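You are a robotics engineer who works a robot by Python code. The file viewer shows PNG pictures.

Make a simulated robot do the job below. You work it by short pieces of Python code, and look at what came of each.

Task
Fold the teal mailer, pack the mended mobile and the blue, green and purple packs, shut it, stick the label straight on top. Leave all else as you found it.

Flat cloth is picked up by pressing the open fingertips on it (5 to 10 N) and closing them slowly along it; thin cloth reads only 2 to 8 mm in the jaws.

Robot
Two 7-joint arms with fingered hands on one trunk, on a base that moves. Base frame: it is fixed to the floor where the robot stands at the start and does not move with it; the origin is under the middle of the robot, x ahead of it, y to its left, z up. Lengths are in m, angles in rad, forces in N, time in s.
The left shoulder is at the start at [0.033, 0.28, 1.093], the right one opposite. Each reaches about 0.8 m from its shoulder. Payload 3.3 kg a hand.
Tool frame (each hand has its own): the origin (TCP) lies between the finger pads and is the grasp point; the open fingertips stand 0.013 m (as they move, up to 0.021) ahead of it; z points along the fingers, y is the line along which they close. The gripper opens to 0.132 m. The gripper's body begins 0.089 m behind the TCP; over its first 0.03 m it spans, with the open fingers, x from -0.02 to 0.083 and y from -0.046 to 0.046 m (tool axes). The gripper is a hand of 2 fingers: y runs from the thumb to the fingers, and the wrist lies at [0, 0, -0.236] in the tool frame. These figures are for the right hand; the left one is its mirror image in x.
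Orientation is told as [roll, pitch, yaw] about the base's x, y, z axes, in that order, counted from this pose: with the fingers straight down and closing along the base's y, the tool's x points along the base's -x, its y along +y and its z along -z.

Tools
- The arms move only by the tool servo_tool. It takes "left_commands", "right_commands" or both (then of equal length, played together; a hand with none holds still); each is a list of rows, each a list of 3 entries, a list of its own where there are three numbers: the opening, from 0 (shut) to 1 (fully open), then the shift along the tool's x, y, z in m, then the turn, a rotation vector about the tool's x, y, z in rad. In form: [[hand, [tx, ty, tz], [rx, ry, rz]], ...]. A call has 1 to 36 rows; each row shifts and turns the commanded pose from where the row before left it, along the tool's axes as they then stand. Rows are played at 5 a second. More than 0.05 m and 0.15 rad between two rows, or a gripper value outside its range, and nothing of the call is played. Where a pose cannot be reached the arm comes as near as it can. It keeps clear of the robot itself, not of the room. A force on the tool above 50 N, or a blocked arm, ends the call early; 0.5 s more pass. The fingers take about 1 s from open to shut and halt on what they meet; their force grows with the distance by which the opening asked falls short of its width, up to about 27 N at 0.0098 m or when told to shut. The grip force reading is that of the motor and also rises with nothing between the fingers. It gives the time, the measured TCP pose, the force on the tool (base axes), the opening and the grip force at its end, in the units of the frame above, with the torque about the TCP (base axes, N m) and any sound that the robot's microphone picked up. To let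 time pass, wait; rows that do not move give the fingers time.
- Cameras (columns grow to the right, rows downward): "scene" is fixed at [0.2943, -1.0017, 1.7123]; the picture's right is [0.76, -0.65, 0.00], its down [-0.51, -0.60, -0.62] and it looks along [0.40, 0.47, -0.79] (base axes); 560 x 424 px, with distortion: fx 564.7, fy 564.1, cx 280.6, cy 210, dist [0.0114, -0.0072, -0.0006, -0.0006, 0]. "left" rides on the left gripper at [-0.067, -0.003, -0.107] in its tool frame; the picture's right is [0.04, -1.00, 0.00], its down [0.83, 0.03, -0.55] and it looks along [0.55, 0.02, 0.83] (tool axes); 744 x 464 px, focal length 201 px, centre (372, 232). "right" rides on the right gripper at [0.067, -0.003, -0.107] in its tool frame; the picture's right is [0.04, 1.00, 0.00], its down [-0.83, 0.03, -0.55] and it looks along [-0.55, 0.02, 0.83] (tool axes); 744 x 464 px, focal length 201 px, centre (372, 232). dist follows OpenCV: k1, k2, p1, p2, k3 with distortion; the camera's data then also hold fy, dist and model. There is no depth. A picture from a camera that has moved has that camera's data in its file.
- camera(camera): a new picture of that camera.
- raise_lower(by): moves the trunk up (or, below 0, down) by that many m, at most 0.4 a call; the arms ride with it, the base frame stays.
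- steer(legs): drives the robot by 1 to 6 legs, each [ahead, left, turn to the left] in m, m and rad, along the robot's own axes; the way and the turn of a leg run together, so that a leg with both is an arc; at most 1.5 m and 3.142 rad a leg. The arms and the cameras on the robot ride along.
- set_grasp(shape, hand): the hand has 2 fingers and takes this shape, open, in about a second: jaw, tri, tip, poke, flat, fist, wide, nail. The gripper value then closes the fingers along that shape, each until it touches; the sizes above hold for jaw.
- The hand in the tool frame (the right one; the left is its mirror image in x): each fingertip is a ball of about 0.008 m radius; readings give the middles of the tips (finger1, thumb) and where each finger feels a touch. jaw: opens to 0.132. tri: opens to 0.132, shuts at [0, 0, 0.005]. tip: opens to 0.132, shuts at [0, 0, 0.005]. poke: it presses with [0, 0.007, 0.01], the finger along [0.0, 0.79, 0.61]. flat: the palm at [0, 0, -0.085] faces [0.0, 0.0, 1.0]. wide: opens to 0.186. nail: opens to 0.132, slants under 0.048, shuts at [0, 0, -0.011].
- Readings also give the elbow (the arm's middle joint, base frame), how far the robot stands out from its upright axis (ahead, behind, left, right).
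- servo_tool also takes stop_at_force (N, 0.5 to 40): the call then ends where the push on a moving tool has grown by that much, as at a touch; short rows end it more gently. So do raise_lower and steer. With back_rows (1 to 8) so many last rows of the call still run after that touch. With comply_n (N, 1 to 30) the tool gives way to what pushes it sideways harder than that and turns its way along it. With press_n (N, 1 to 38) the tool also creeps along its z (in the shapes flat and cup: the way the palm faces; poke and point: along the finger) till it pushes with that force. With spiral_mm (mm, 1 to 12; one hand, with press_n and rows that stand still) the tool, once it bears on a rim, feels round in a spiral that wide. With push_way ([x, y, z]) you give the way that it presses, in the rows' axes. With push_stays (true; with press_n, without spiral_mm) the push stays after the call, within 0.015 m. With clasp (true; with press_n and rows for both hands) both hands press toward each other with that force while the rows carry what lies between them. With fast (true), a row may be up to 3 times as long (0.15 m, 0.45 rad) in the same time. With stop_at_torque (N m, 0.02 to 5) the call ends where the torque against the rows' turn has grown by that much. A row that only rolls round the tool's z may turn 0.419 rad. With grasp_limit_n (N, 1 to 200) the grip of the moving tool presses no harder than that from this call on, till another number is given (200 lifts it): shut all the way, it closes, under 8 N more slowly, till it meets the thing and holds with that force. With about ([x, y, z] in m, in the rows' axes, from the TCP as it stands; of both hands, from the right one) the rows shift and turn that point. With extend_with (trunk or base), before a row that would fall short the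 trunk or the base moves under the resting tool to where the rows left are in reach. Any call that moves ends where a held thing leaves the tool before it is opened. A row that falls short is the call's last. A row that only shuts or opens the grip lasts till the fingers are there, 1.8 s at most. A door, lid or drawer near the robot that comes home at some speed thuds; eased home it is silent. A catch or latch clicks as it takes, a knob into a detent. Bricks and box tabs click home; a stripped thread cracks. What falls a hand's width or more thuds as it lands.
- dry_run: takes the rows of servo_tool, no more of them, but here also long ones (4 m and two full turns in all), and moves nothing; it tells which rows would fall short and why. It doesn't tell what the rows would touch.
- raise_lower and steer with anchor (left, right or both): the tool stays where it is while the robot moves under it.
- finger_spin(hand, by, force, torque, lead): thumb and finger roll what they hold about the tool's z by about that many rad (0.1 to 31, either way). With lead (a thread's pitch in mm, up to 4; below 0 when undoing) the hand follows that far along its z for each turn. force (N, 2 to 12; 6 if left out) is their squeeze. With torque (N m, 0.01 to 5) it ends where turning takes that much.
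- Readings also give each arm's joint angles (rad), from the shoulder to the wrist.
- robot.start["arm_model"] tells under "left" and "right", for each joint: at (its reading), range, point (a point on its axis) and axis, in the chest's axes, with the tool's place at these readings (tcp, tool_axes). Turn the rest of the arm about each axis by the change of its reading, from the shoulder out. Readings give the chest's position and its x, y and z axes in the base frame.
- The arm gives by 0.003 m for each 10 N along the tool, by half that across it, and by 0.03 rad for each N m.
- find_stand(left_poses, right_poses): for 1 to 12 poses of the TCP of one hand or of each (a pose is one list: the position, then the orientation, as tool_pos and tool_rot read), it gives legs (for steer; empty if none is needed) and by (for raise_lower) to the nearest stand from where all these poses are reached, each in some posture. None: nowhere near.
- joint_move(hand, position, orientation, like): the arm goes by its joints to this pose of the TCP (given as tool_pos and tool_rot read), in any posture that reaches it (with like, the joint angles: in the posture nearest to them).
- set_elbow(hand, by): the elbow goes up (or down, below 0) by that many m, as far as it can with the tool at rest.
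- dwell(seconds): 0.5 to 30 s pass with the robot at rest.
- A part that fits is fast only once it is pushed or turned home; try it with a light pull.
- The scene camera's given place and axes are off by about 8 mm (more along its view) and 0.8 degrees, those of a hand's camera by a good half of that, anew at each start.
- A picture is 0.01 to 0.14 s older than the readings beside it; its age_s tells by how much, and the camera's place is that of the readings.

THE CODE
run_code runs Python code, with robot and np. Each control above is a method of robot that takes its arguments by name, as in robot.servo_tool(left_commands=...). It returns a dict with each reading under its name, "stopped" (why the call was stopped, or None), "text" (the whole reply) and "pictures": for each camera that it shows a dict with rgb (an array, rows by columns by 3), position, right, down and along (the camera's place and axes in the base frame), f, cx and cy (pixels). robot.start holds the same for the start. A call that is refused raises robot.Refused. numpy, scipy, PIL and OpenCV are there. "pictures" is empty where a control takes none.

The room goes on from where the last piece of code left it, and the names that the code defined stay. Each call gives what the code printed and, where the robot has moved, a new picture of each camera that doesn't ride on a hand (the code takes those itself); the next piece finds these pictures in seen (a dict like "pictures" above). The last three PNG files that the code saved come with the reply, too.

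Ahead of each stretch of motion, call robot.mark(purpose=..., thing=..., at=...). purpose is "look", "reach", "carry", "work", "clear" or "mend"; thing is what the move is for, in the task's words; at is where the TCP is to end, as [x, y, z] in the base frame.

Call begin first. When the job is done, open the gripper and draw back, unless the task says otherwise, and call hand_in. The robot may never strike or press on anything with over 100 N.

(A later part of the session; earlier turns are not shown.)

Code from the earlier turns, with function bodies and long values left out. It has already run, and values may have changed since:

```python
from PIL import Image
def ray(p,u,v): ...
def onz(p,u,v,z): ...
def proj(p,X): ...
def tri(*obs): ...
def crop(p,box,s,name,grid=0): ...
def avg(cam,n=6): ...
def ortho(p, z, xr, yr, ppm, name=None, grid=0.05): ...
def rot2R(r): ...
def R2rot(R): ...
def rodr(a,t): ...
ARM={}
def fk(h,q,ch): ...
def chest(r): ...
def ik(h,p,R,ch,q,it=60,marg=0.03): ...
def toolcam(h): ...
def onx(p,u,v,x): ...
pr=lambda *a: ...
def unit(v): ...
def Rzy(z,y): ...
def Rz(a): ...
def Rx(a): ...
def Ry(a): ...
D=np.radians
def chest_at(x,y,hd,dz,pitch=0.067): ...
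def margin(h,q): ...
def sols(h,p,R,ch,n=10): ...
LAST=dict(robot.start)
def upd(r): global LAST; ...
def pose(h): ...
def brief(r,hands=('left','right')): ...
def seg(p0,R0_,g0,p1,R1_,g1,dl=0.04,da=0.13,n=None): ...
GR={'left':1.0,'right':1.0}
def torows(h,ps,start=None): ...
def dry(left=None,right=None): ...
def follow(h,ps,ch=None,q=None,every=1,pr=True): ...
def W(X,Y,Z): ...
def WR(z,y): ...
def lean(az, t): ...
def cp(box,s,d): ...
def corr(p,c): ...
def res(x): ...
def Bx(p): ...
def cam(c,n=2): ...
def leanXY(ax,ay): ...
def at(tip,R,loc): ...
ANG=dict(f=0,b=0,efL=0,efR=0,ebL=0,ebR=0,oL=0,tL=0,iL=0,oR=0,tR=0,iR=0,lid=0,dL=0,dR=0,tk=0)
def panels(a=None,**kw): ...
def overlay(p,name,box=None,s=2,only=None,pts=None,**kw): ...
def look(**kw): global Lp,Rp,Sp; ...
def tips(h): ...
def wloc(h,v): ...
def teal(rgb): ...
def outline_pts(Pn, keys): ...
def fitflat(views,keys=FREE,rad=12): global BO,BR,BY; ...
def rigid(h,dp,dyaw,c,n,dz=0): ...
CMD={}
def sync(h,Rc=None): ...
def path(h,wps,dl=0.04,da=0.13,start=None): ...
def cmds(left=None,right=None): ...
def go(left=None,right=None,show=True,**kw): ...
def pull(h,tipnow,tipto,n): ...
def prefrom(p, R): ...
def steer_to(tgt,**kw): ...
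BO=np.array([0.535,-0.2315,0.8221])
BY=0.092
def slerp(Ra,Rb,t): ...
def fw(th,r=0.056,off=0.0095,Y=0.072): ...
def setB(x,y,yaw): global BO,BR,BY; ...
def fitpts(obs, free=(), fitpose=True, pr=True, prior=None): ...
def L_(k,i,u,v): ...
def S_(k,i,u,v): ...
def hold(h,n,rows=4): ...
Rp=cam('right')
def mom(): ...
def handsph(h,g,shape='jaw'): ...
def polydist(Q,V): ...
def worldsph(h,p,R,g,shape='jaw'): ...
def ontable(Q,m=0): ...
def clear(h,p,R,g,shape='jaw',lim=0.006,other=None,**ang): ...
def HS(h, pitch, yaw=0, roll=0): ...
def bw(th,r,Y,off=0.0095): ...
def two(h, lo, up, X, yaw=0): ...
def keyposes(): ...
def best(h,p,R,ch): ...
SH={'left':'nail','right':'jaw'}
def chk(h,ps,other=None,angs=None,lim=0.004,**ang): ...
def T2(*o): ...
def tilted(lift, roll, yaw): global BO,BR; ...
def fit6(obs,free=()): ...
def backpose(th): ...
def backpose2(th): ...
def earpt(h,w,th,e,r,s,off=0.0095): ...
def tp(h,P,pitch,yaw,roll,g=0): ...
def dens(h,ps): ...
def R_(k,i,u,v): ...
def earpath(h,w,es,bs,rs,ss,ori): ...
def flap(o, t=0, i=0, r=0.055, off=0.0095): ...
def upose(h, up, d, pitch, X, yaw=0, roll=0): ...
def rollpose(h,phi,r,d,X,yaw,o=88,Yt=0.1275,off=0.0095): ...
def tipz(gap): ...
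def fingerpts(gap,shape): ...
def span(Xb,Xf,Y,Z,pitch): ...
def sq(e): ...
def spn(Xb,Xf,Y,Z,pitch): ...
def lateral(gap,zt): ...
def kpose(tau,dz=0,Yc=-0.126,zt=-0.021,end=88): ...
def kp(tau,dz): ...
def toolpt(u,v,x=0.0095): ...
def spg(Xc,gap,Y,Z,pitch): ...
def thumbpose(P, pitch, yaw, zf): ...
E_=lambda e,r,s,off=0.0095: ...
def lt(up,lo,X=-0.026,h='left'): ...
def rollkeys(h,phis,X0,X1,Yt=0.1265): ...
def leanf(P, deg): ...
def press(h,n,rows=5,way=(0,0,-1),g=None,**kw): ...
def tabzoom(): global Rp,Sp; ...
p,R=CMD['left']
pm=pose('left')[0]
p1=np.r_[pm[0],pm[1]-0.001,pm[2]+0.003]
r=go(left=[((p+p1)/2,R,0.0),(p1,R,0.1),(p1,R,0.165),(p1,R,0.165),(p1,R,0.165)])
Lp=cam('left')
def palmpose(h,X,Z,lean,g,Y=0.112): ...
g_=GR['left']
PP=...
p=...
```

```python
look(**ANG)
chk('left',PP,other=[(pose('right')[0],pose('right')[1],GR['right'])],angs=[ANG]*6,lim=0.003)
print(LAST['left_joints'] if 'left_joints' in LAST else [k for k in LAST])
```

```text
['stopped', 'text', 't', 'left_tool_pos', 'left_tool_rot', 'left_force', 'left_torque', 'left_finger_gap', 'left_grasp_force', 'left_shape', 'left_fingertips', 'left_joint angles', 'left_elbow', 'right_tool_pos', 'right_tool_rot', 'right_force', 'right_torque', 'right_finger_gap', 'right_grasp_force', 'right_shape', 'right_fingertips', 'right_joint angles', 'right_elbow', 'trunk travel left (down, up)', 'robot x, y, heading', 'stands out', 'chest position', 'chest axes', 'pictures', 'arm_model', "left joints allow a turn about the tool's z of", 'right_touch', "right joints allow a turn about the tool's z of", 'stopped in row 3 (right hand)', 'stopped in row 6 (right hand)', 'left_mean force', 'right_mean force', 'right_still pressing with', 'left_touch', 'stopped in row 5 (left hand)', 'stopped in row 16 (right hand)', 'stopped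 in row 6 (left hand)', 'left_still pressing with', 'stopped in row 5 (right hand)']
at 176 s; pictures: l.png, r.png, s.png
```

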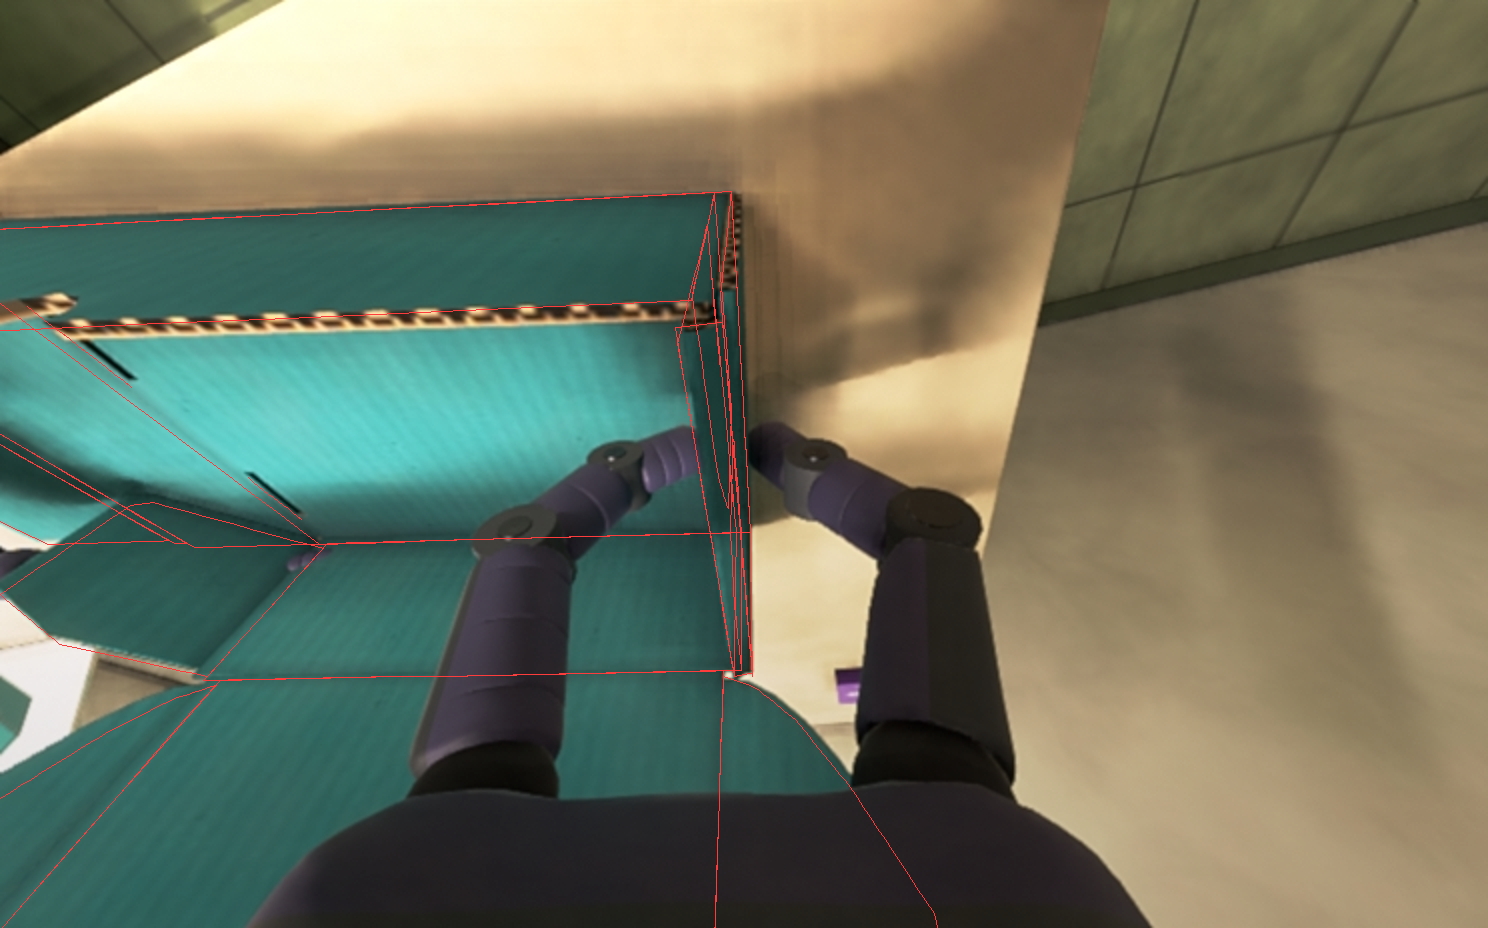

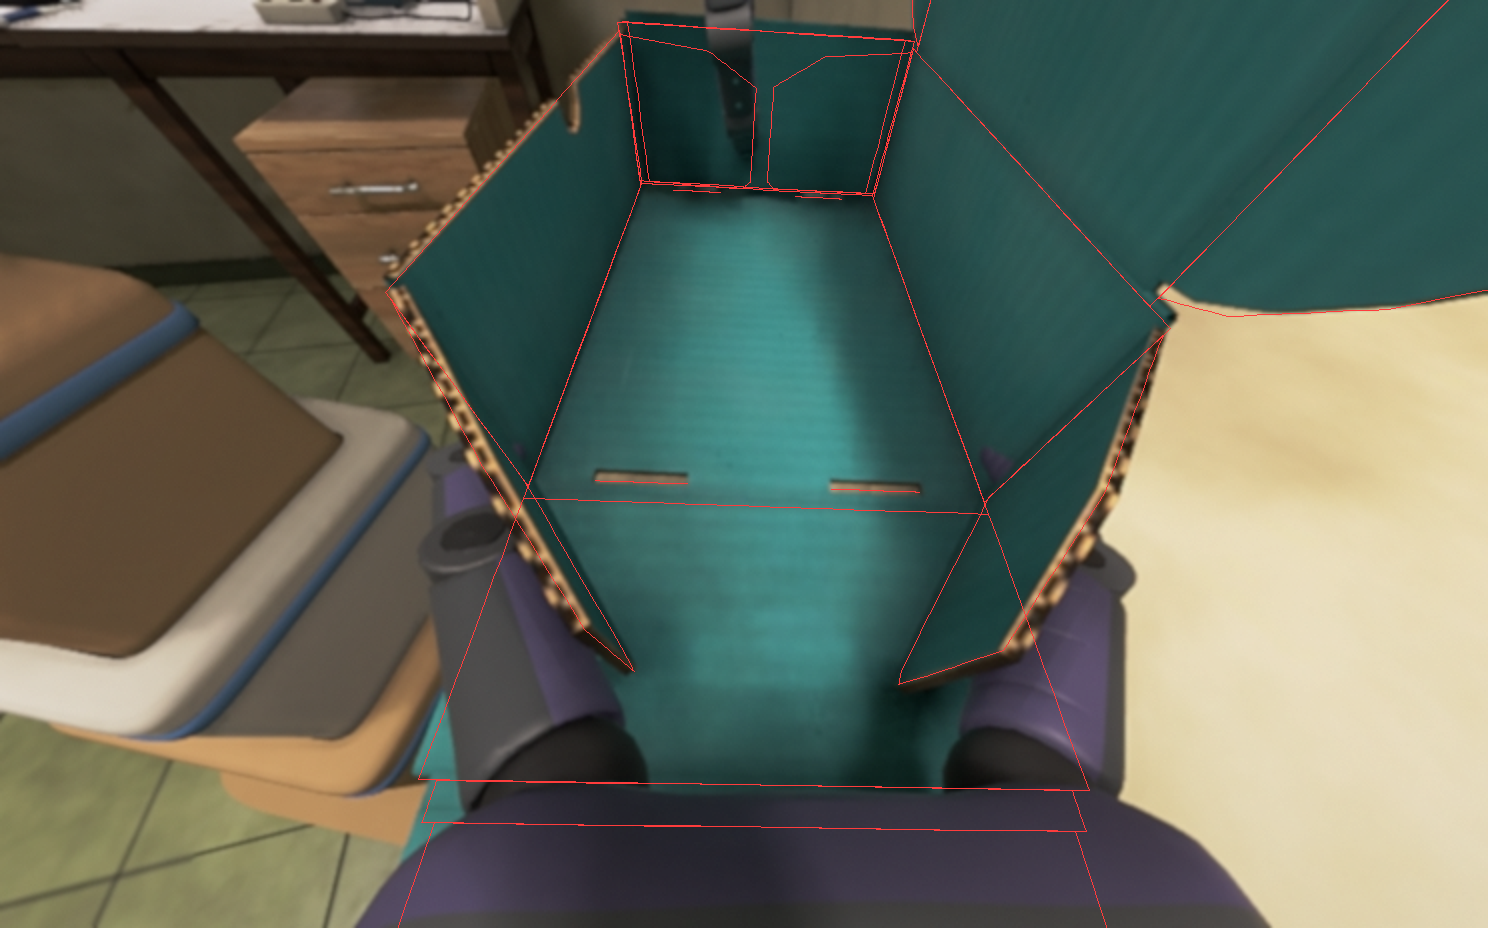

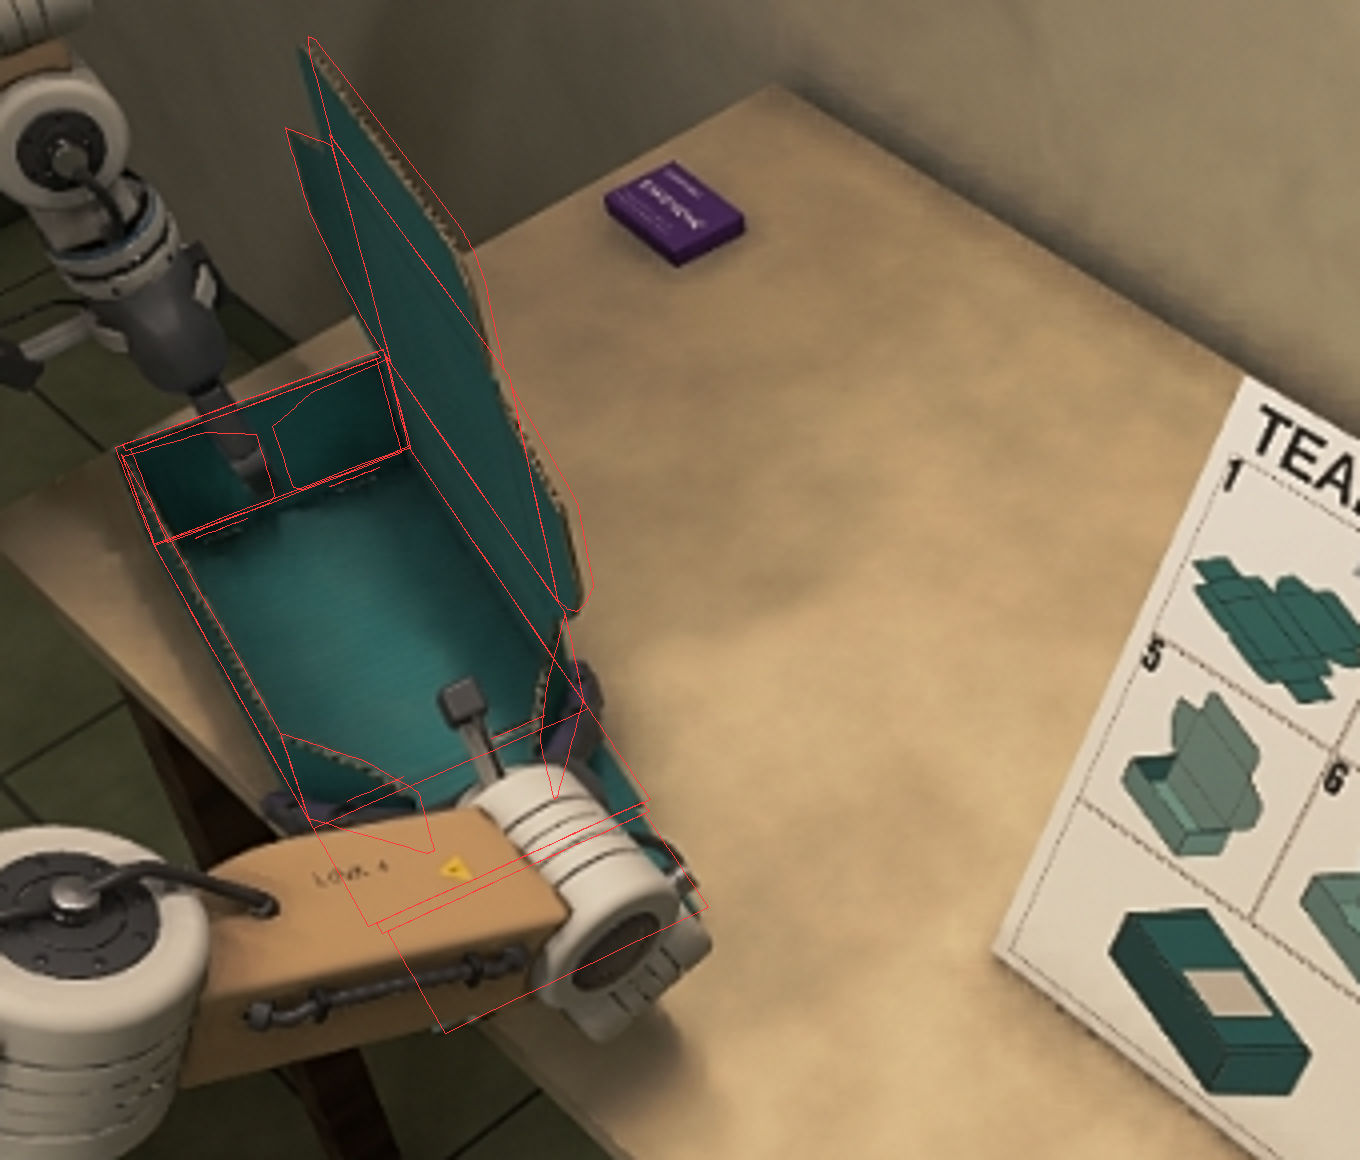

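```python
robot.mark(purpose='work',thing='teal mailer, left inner wall',at=[float(v) for v in PP[-1][0]])
r=go(left=PP,stop_at_force=15)
look(**ANG); tabzoom()
```

```text
t 177.9 stopped: None
  left [0.6325, -0.0511, 0.8519] [0.003, 0.768, 2.997] F [-1.5, 5.4, 2.9] gap 0.0208 g 0.1 q [ 1.71  0.21 -2.26  2.11 -1.36 -0.92  2.2 ]
  > left_touch: [[0.0004, 0.0052, 0.0018], [-0.0003, -0.0068, 0.0021]]
  > right_touch: [[0.0, 0.0742, -0.0096], [0.0003, -0.076, -0.0059]]
  > left joints allow a turn about the tool's z of: [5.236, -0.873]
  err left [ 0.0007 -0.0009  0.0006] 0.003 tips [array([0.0179, 0.1004, 0.029 ]), array([0.0182, 0.1243, 0.0288])]
at 178 s; pictures: scene, r.png, s.png, r2.png
```

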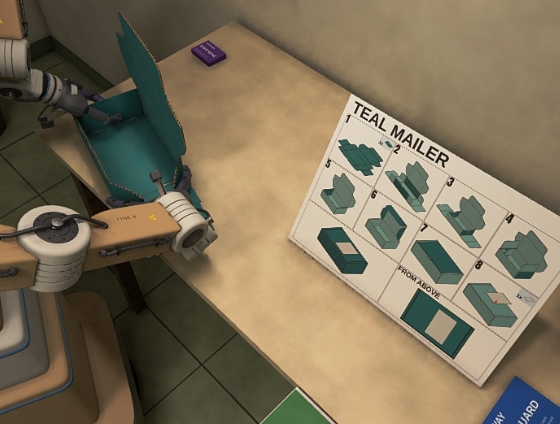

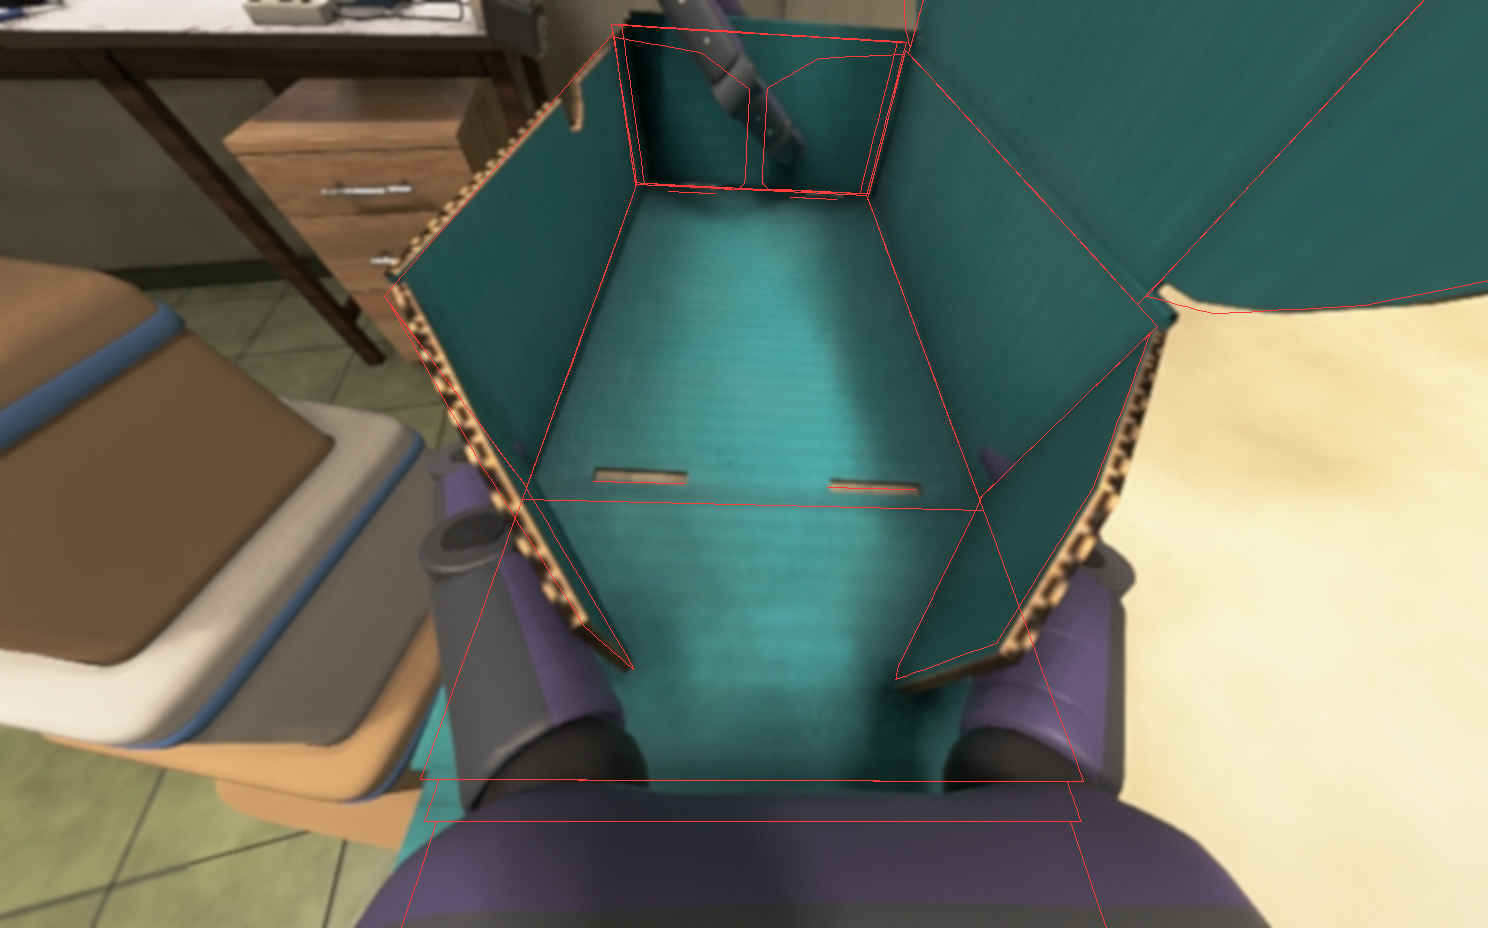

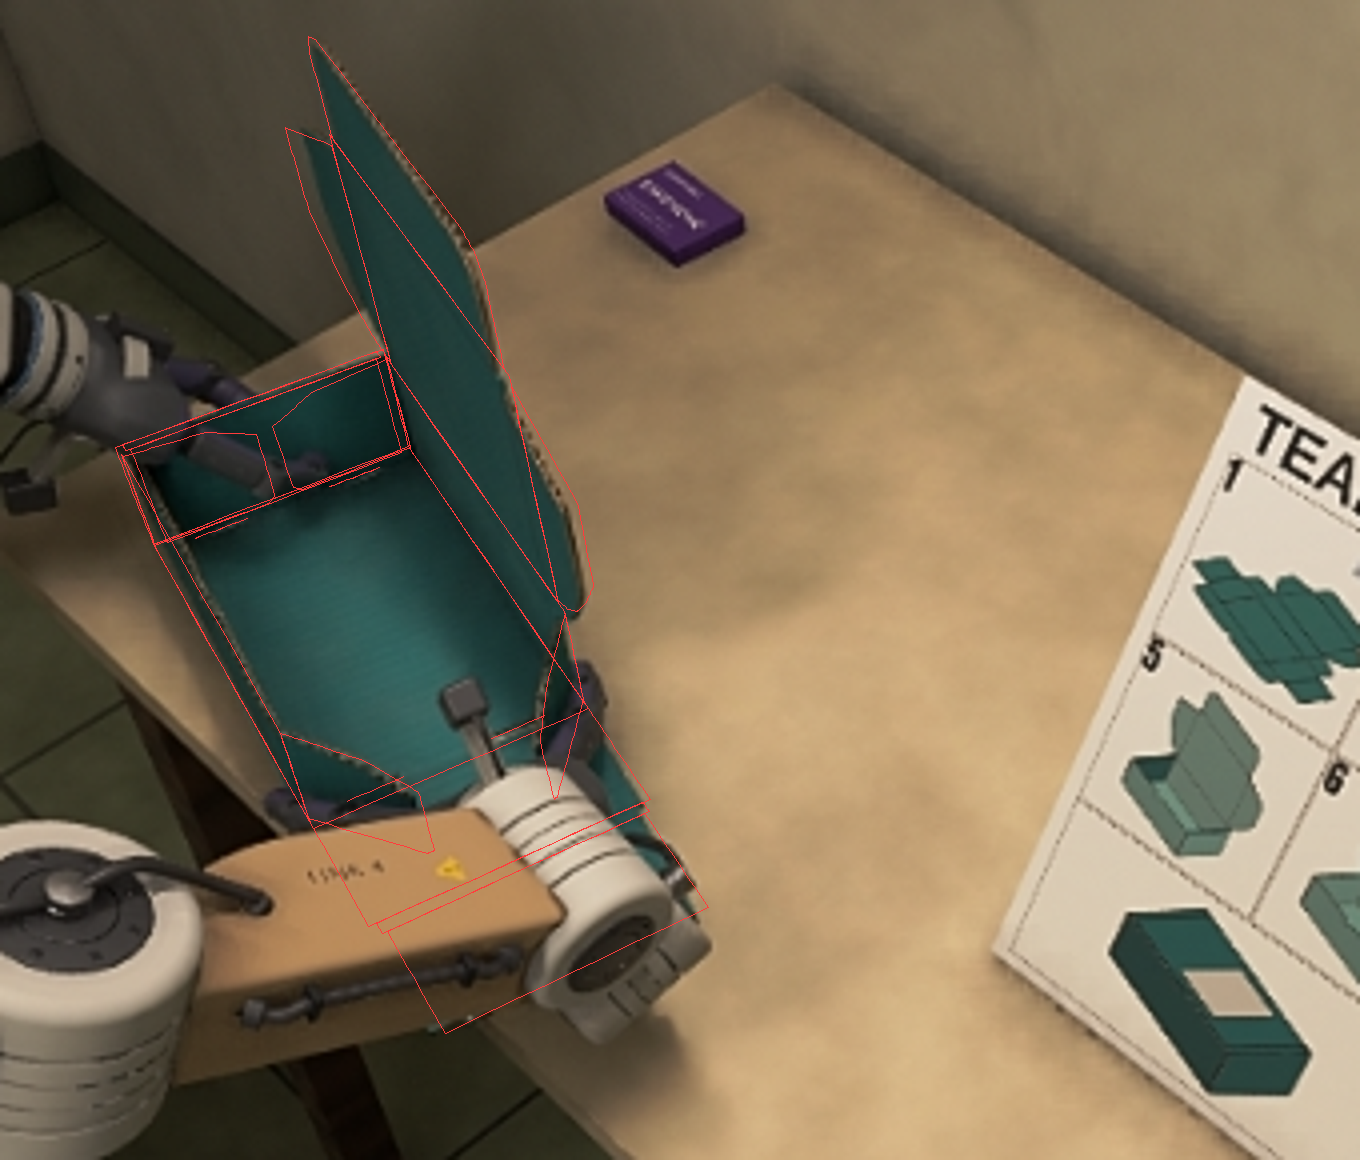

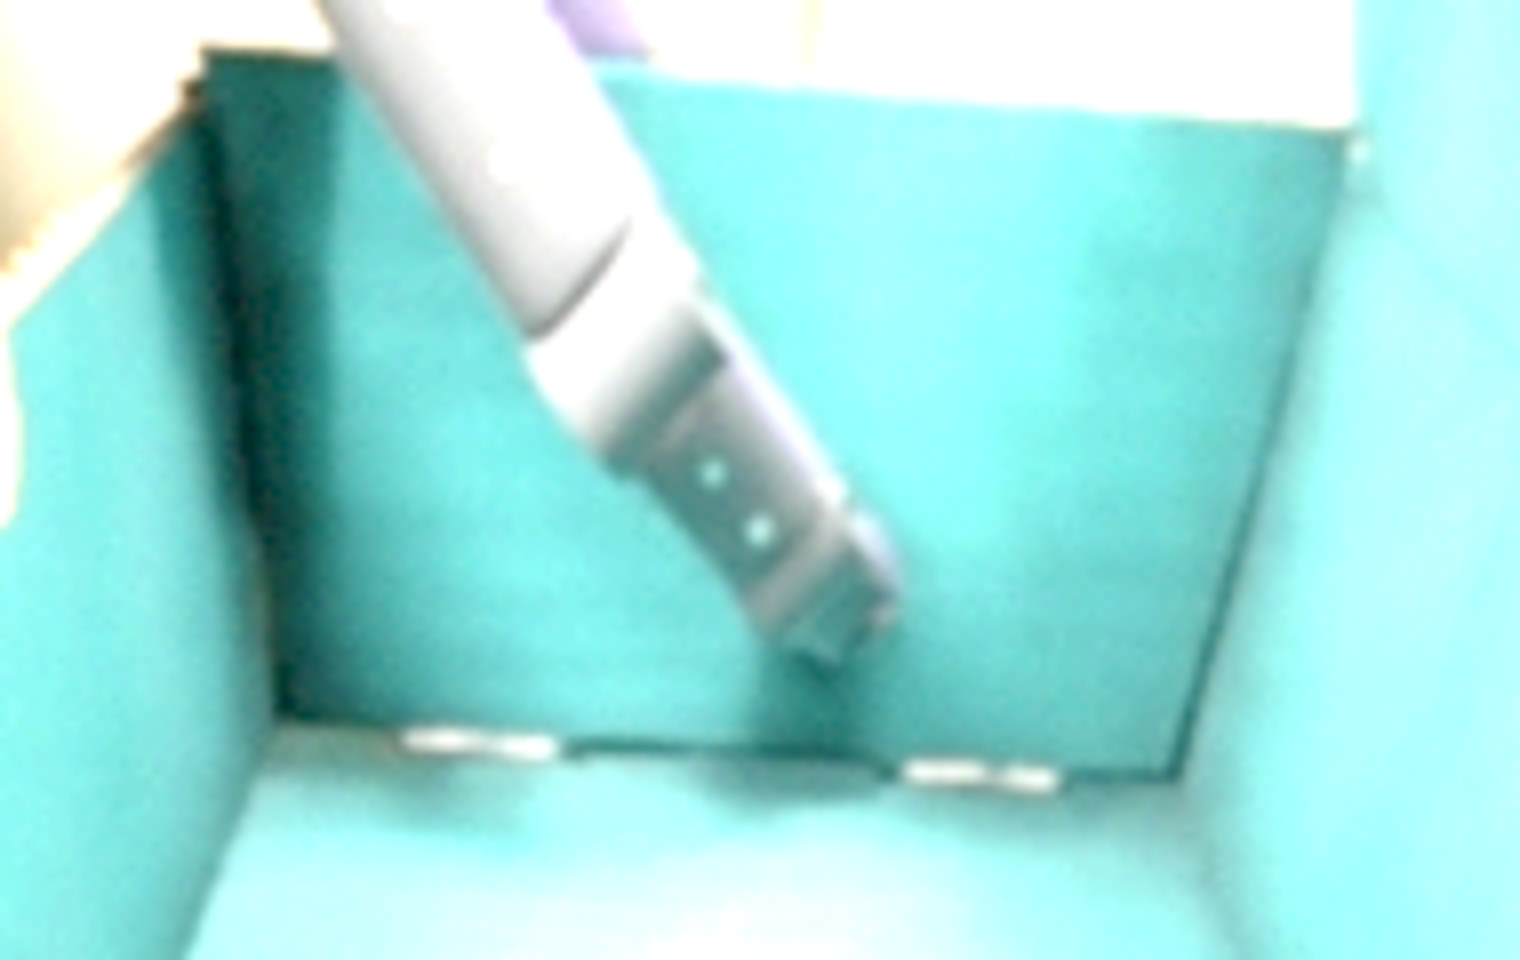

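```python
robot.mark(purpose='work',thing='teal mailer, left tabs',at=[0.632,-0.050,0.840])
r=press('left',24,rows=9,g=0.0,grasp_limit_n=8)
print(r['text'][:1500])
look(**ANG); tabzoom()
```

```text
t 181.3 stopped: None
  left [0.6327, -0.0528, 0.8353] [-0.012, 0.737, 2.988] F [0.8, 2.3, 23.2] gap 0.0142 g 7.6 q [ 1.67  0.23 -2.26  2.06 -1.29 -0.91  2.09]
  > left_mean force: [0.02, 2.15, 22.45]
  > left_touch: [[0.0, 0.0018, 0.0029], [-0.0002, -0.0091, 0.0038]]
  > right_mean force: [4.66, -2.32, 7.23]
  > right_touch: [[-0.0001, 0.0741, -0.0094], [0.0004, -0.0762, -0.0057]]
  > left joints allow a turn about the tool's z of: [5.236, -1.047]
[array([0.0195, 0.1023, 0.0123]), array([0.0208, 0.1246, 0.0103])] [[0.0011, 0.0067, 0.0022], [0.0007, -0.0155, 0.0047]]
t: 181.3
left_tool_pos: [0.6327, -0.0528, 0.8353]
left_tool_rot: [-0.012, 0.737, 2.988]
left_force: [0.8, 2.3, 23.2]
left_mean force: [0.02, 2.15, 22.45]
left_torque: [0.47, 1.14, 0.23]
left_finger_gap: 0.0142
left_grasp_force: 7.6
left_shape: jaw
left_fingertips: [[0.0011, 0.0067, 0.0022], [0.0007, -0.0155, 0.0047]]
left_touch: [[0.0, 0.0018, 0.0029], [-0.0002, -0.0091, 0.0038]]
left_joint angles: [1.667, 0.229, -2.258, 2.056, -1.292, -0.911, 2.093]
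left_elbow: [0.5461, 0.0837, 1.1952]
right_tool_pos: [0.5832, -0.2619, 0.8335]
right_tool_rot: [0.005, 1.195, -1.716]
right_force: [3.8, -2.6, 7.4]
right_mean force: [4.66, -2.32, 7.23]
right_torque: [0.0, 0.1, -0.47]
right_finger_gap: 0.1445
right_grasp_force: 24.2
right_shape: wide
right_fingertips: [[0.0, 0.0794, 0.0025], [0.0002, -0.0815, 0.0008]]
right_touch: [[-0.0001, 0.0741, -0.0094], [0.0004, -0.0762, -0.0057]]
right_joint angles: [1.168, 0.047, -1.597, 0.4, -0.824, 1.044, 1.922]
right_elbow: [0.3441, -0.471, 1.072]
left joints allow a turn about the tool's z of: [5.236, -1.047]
trunk travel left (down, up): [-0.475, 0.286]
robot x, y, heading: [0.1472, -0.13, -0.306]
stands out: [0.545, 0.309, 0.392, 0.338]
chest position: [0.1553, -0.1349, 1.1943]
chest axes: [[0.9531, -0.3013, -0.0286], [0.3014, 0.9535, 0.0007], [0.027, -0.0092, 0.9996]]
at 181 s; pictures: scene, r.png, s.png, r2.png
```

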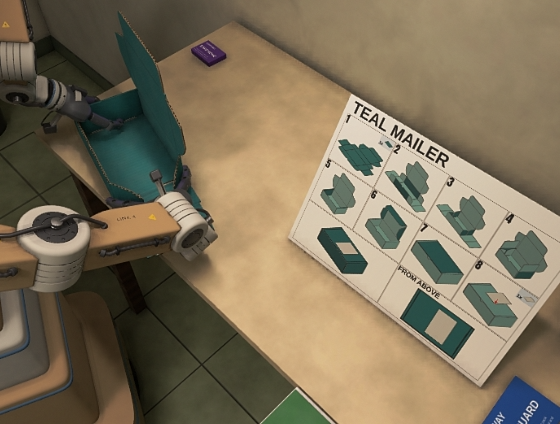

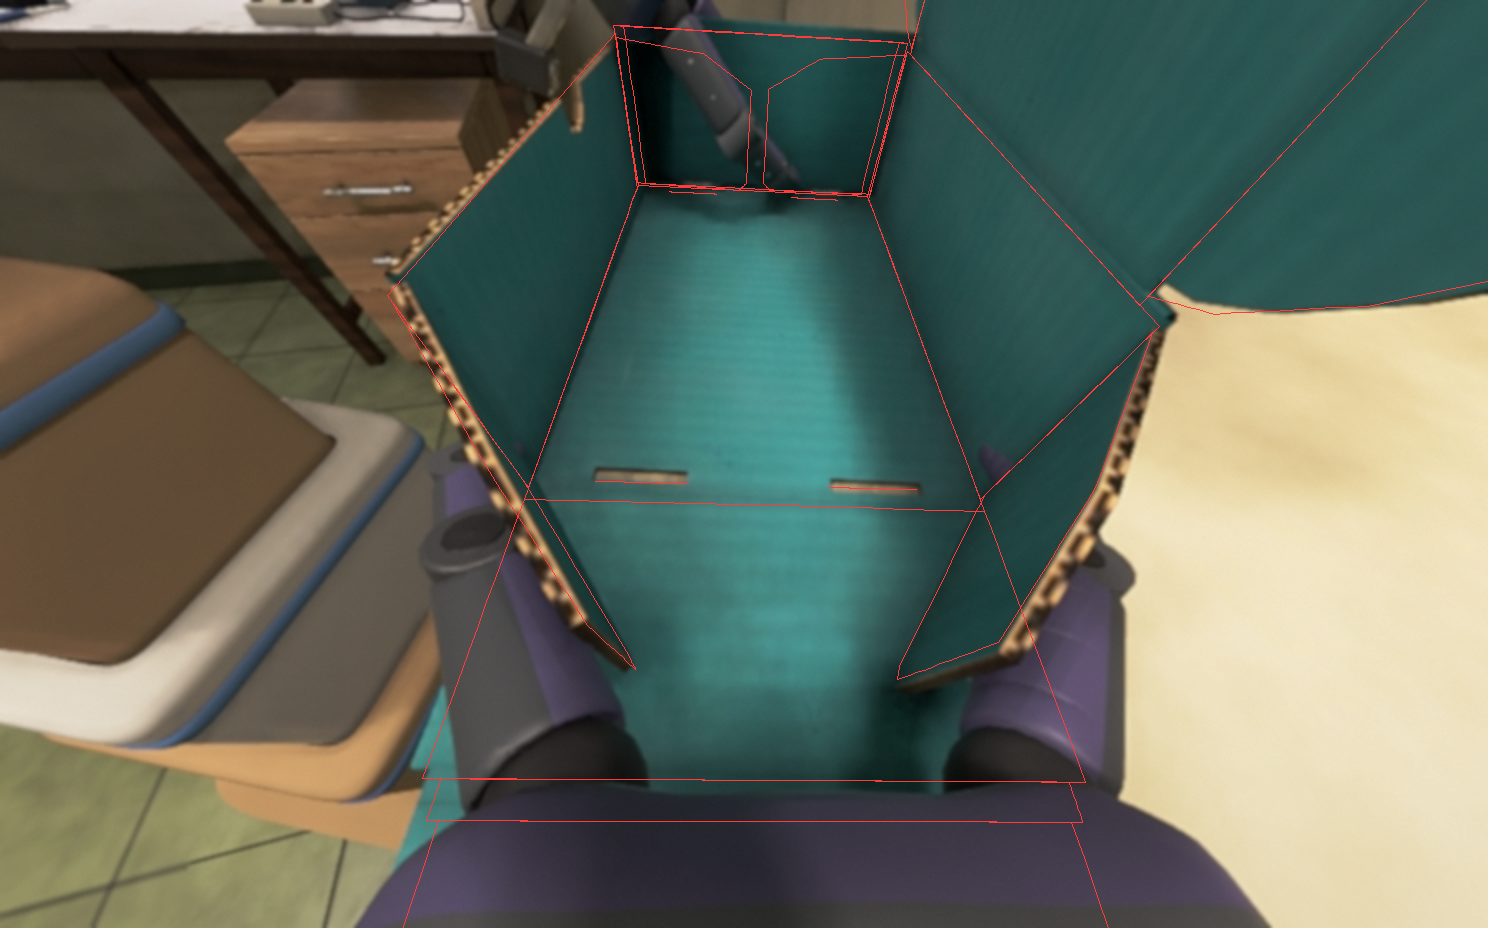

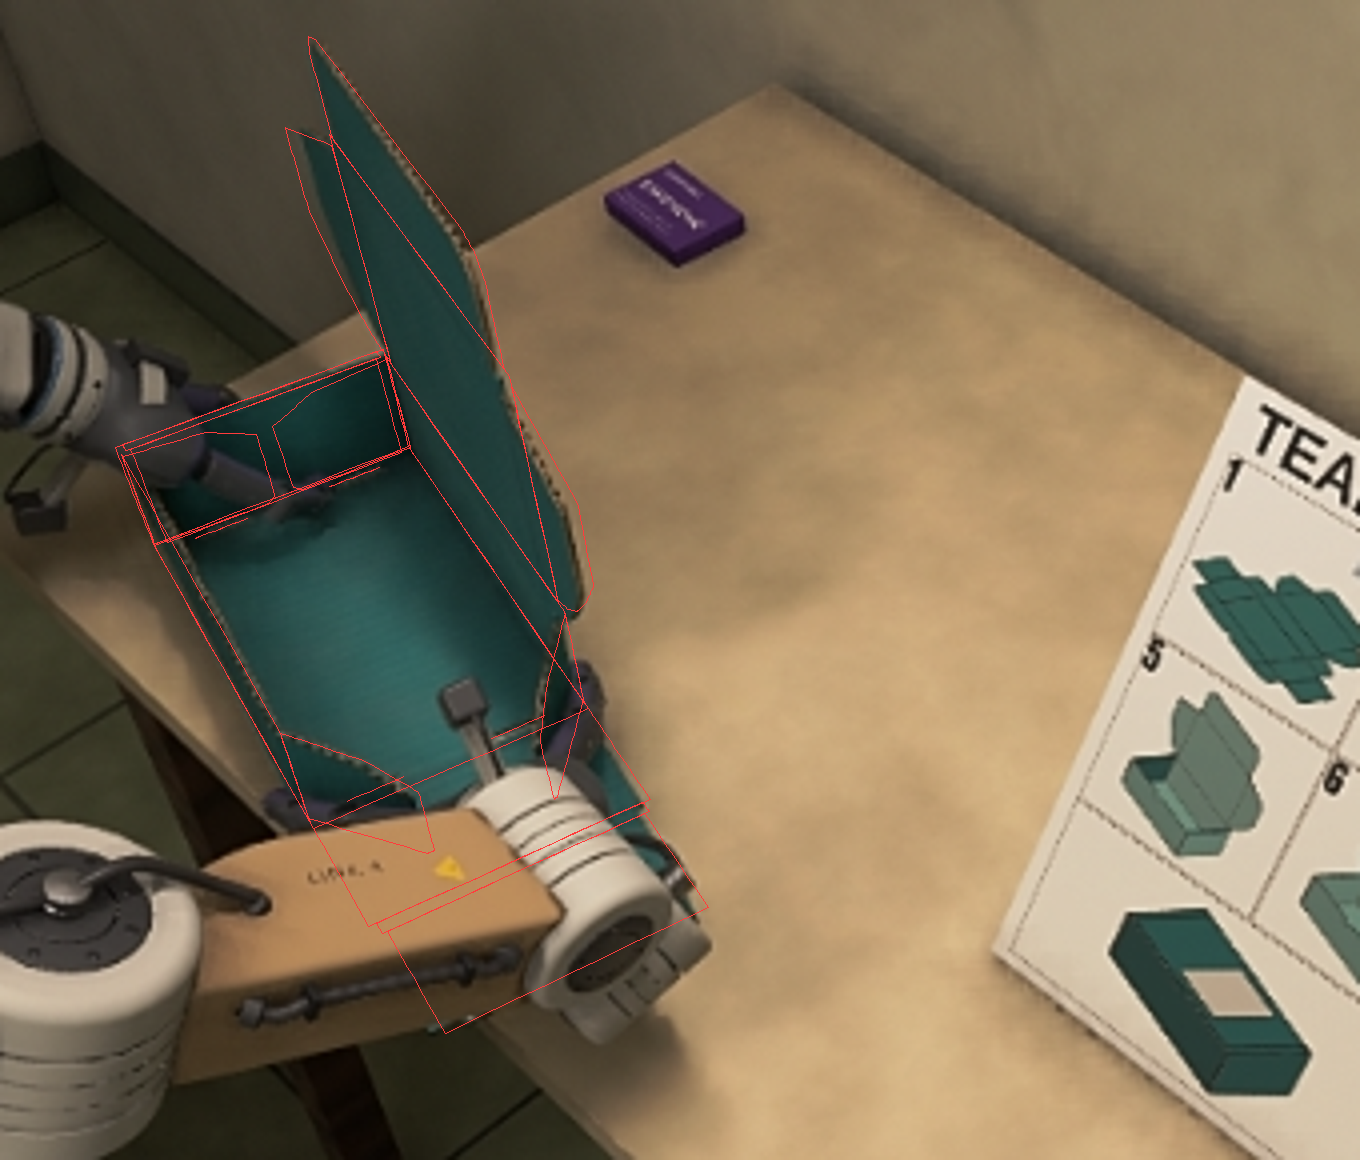

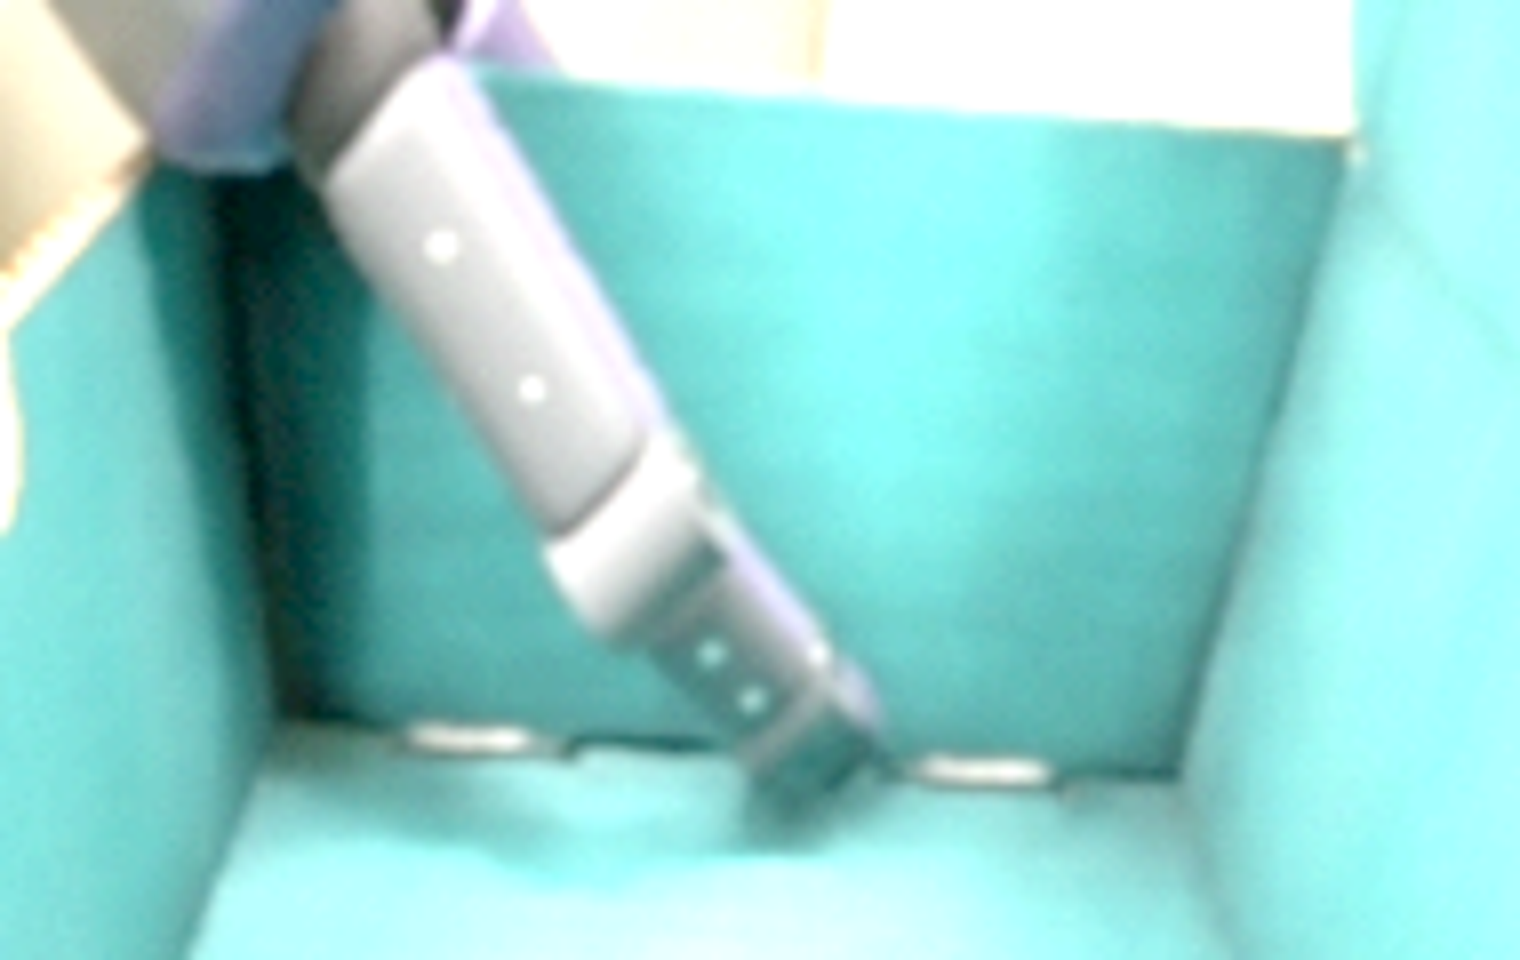

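```python
Lp=cam('left'); 
im=Lp['rgb'].astype(float); im=(255*(im/255*1.5).clip(0,1)**0.7).astype(np.uint8)
Image.fromarray(im).resize((1488,928),Image.BICUBIC).save('l.png')
ims=[cam('right')['rgb'].astype(float) for _ in range(6)]; m=np.mean(ims,0)[80:112,320:440]
Image.fromarray((255*(m/m.max()).clip(0,1)**0.8).astype(np.uint8)).resize((1560,416),Image.BICUBIC).save('r2.png')
ims=[cam('scene')['rgb'].astype(float) for _ in range(6)]; m=np.mean(ims,0)[80:150,65:155]
Image.fromarray((255*(m/110).clip(0,1)**0.8).astype(np.uint8)).resize((1260,980),Image.BICUBIC).save('s2.png')
print(Bx(Lp['position']),Bx(Rp['position']))
```

```text
[-0.1048  0.1169  0.0468] [-0.0086 -0.1798  0.115 ]
at 181 s; pictures: l.png, r2.png, s2.png
```

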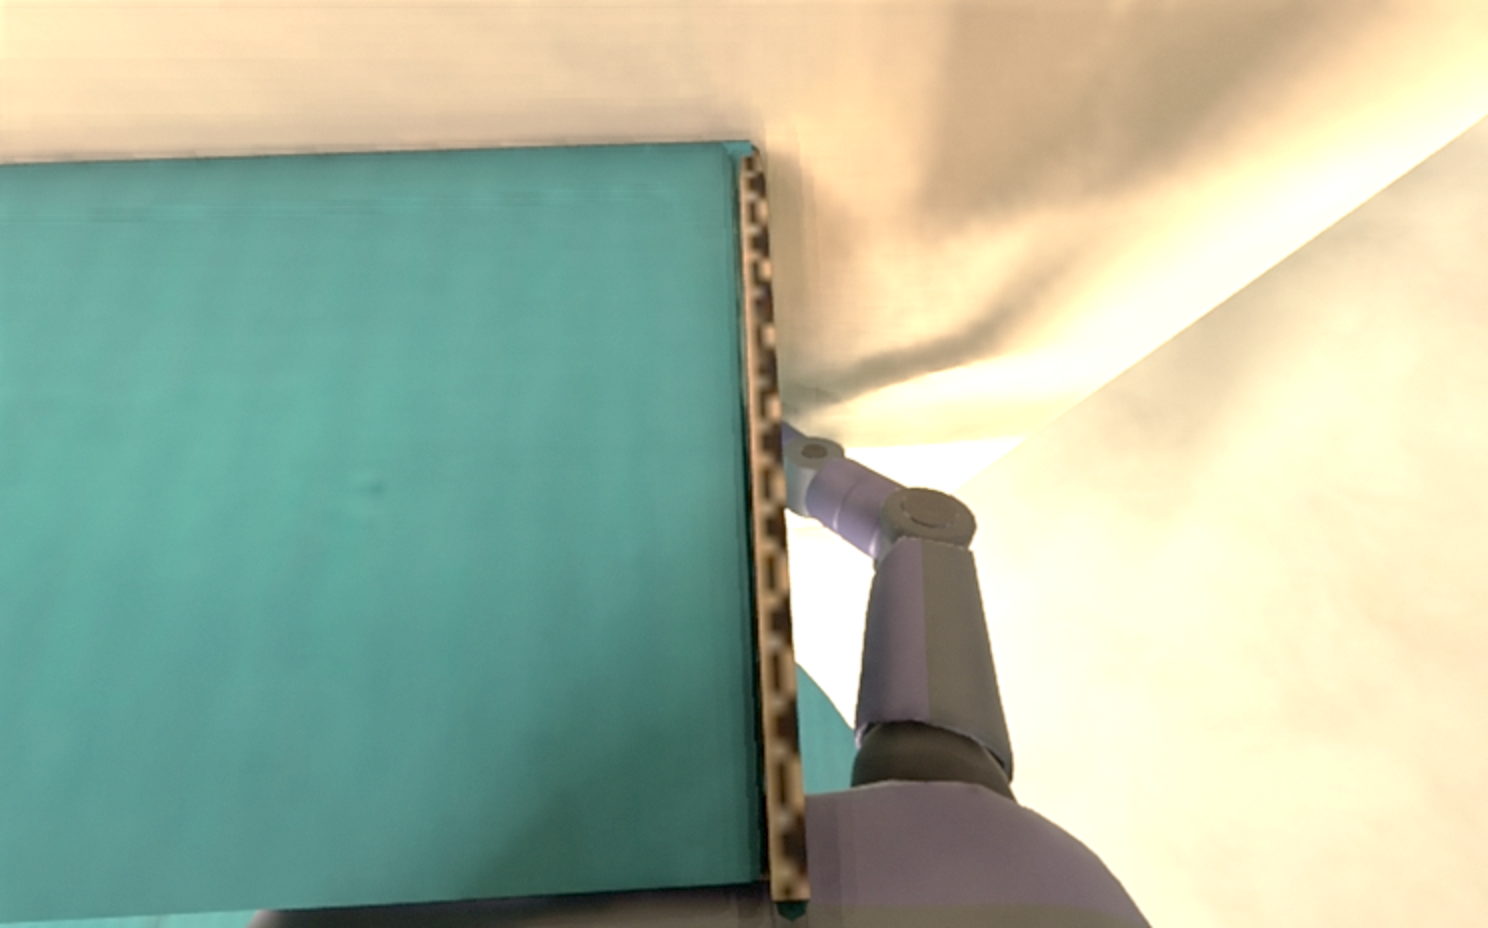

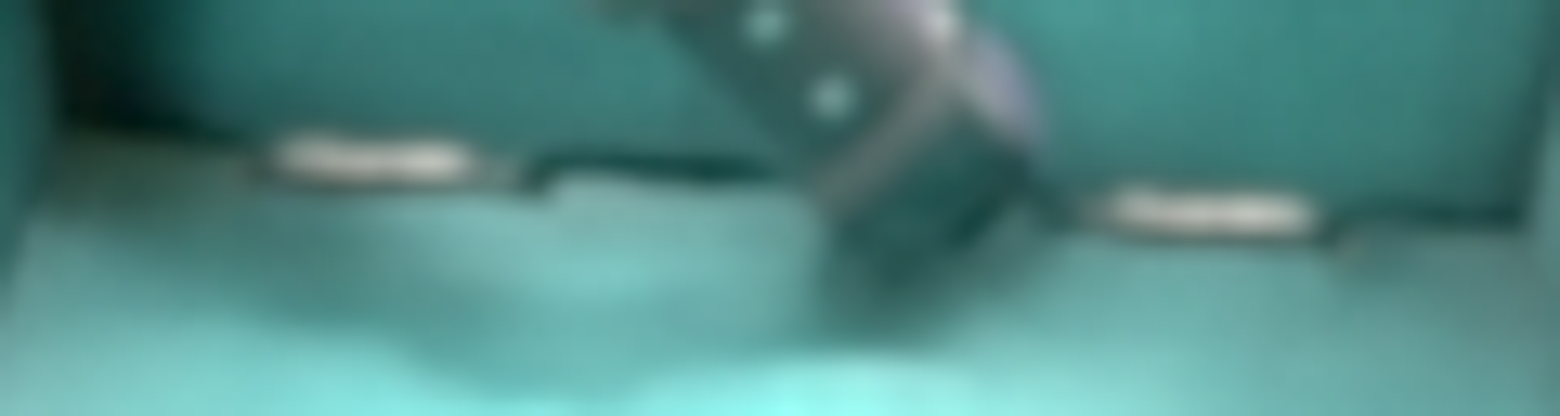

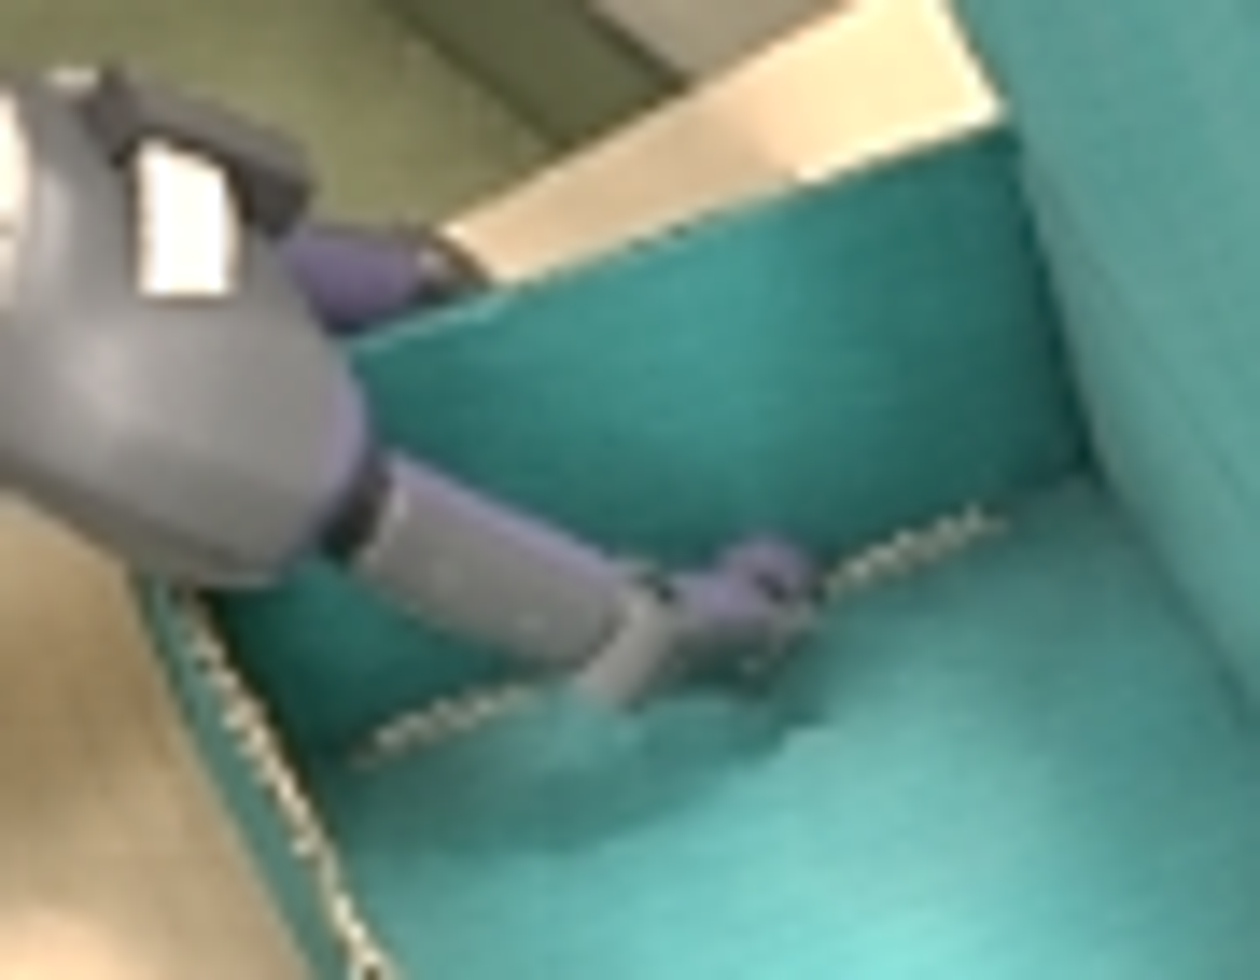

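```python
r=press('left',28,rows=6,g=0.0,grasp_limit_n=200)
print([l for l in r['text'].split('\n') if 'sound' in l or 'click' in l or 'torque' in l])
Lp=cam('left'); 
ims=[cam('right')['rgb'].astype(float) for _ in range(6)]; m=np.mean(ims,0)[80:112,320:440]
Image.fromarray((255*(m/m.max()).clip(0,1)**0.8).astype(np.uint8)).resize((1560,416),Image.BICUBIC).save('r2.png')
```

```text
t 182.7 stopped: None
  left [0.6331, -0.054, 0.8336] [-0.019, 0.737, 2.988] F [1.1, 0.9, 28.6] gap 0.0135 g 27.0 q [ 1.66  0.22 -2.26  2.05 -1.3  -0.91  2.09]
  > left_mean force: [-0.4, 0.55, 26.88]
  > left_touch: [[0.0002, 0.0017, 0.0018], [0.0007, -0.0089, 0.0035]]
  > right_mean force: [3.54, -1.99, 7.29]
  > right_touch: [[0.0001, 0.0745, -0.0103], [0.0001, -0.0761, -0.0063]]
  > left joints allow a turn about the tool's z of: [5.236, -1.047]
[array([0.0183, 0.1029, 0.0108]), array([0.0192, 0.1225, 0.0094])] [[0.0, 0.005, 0.0008], [-0.0004, -0.0146, 0.0028]]
['left_torque: [0.69, 1.3, 0.43]', 'right_torque: [-0.02, 0.08, -0.54]']
at 183 s; pictures: scene, r2.png
```

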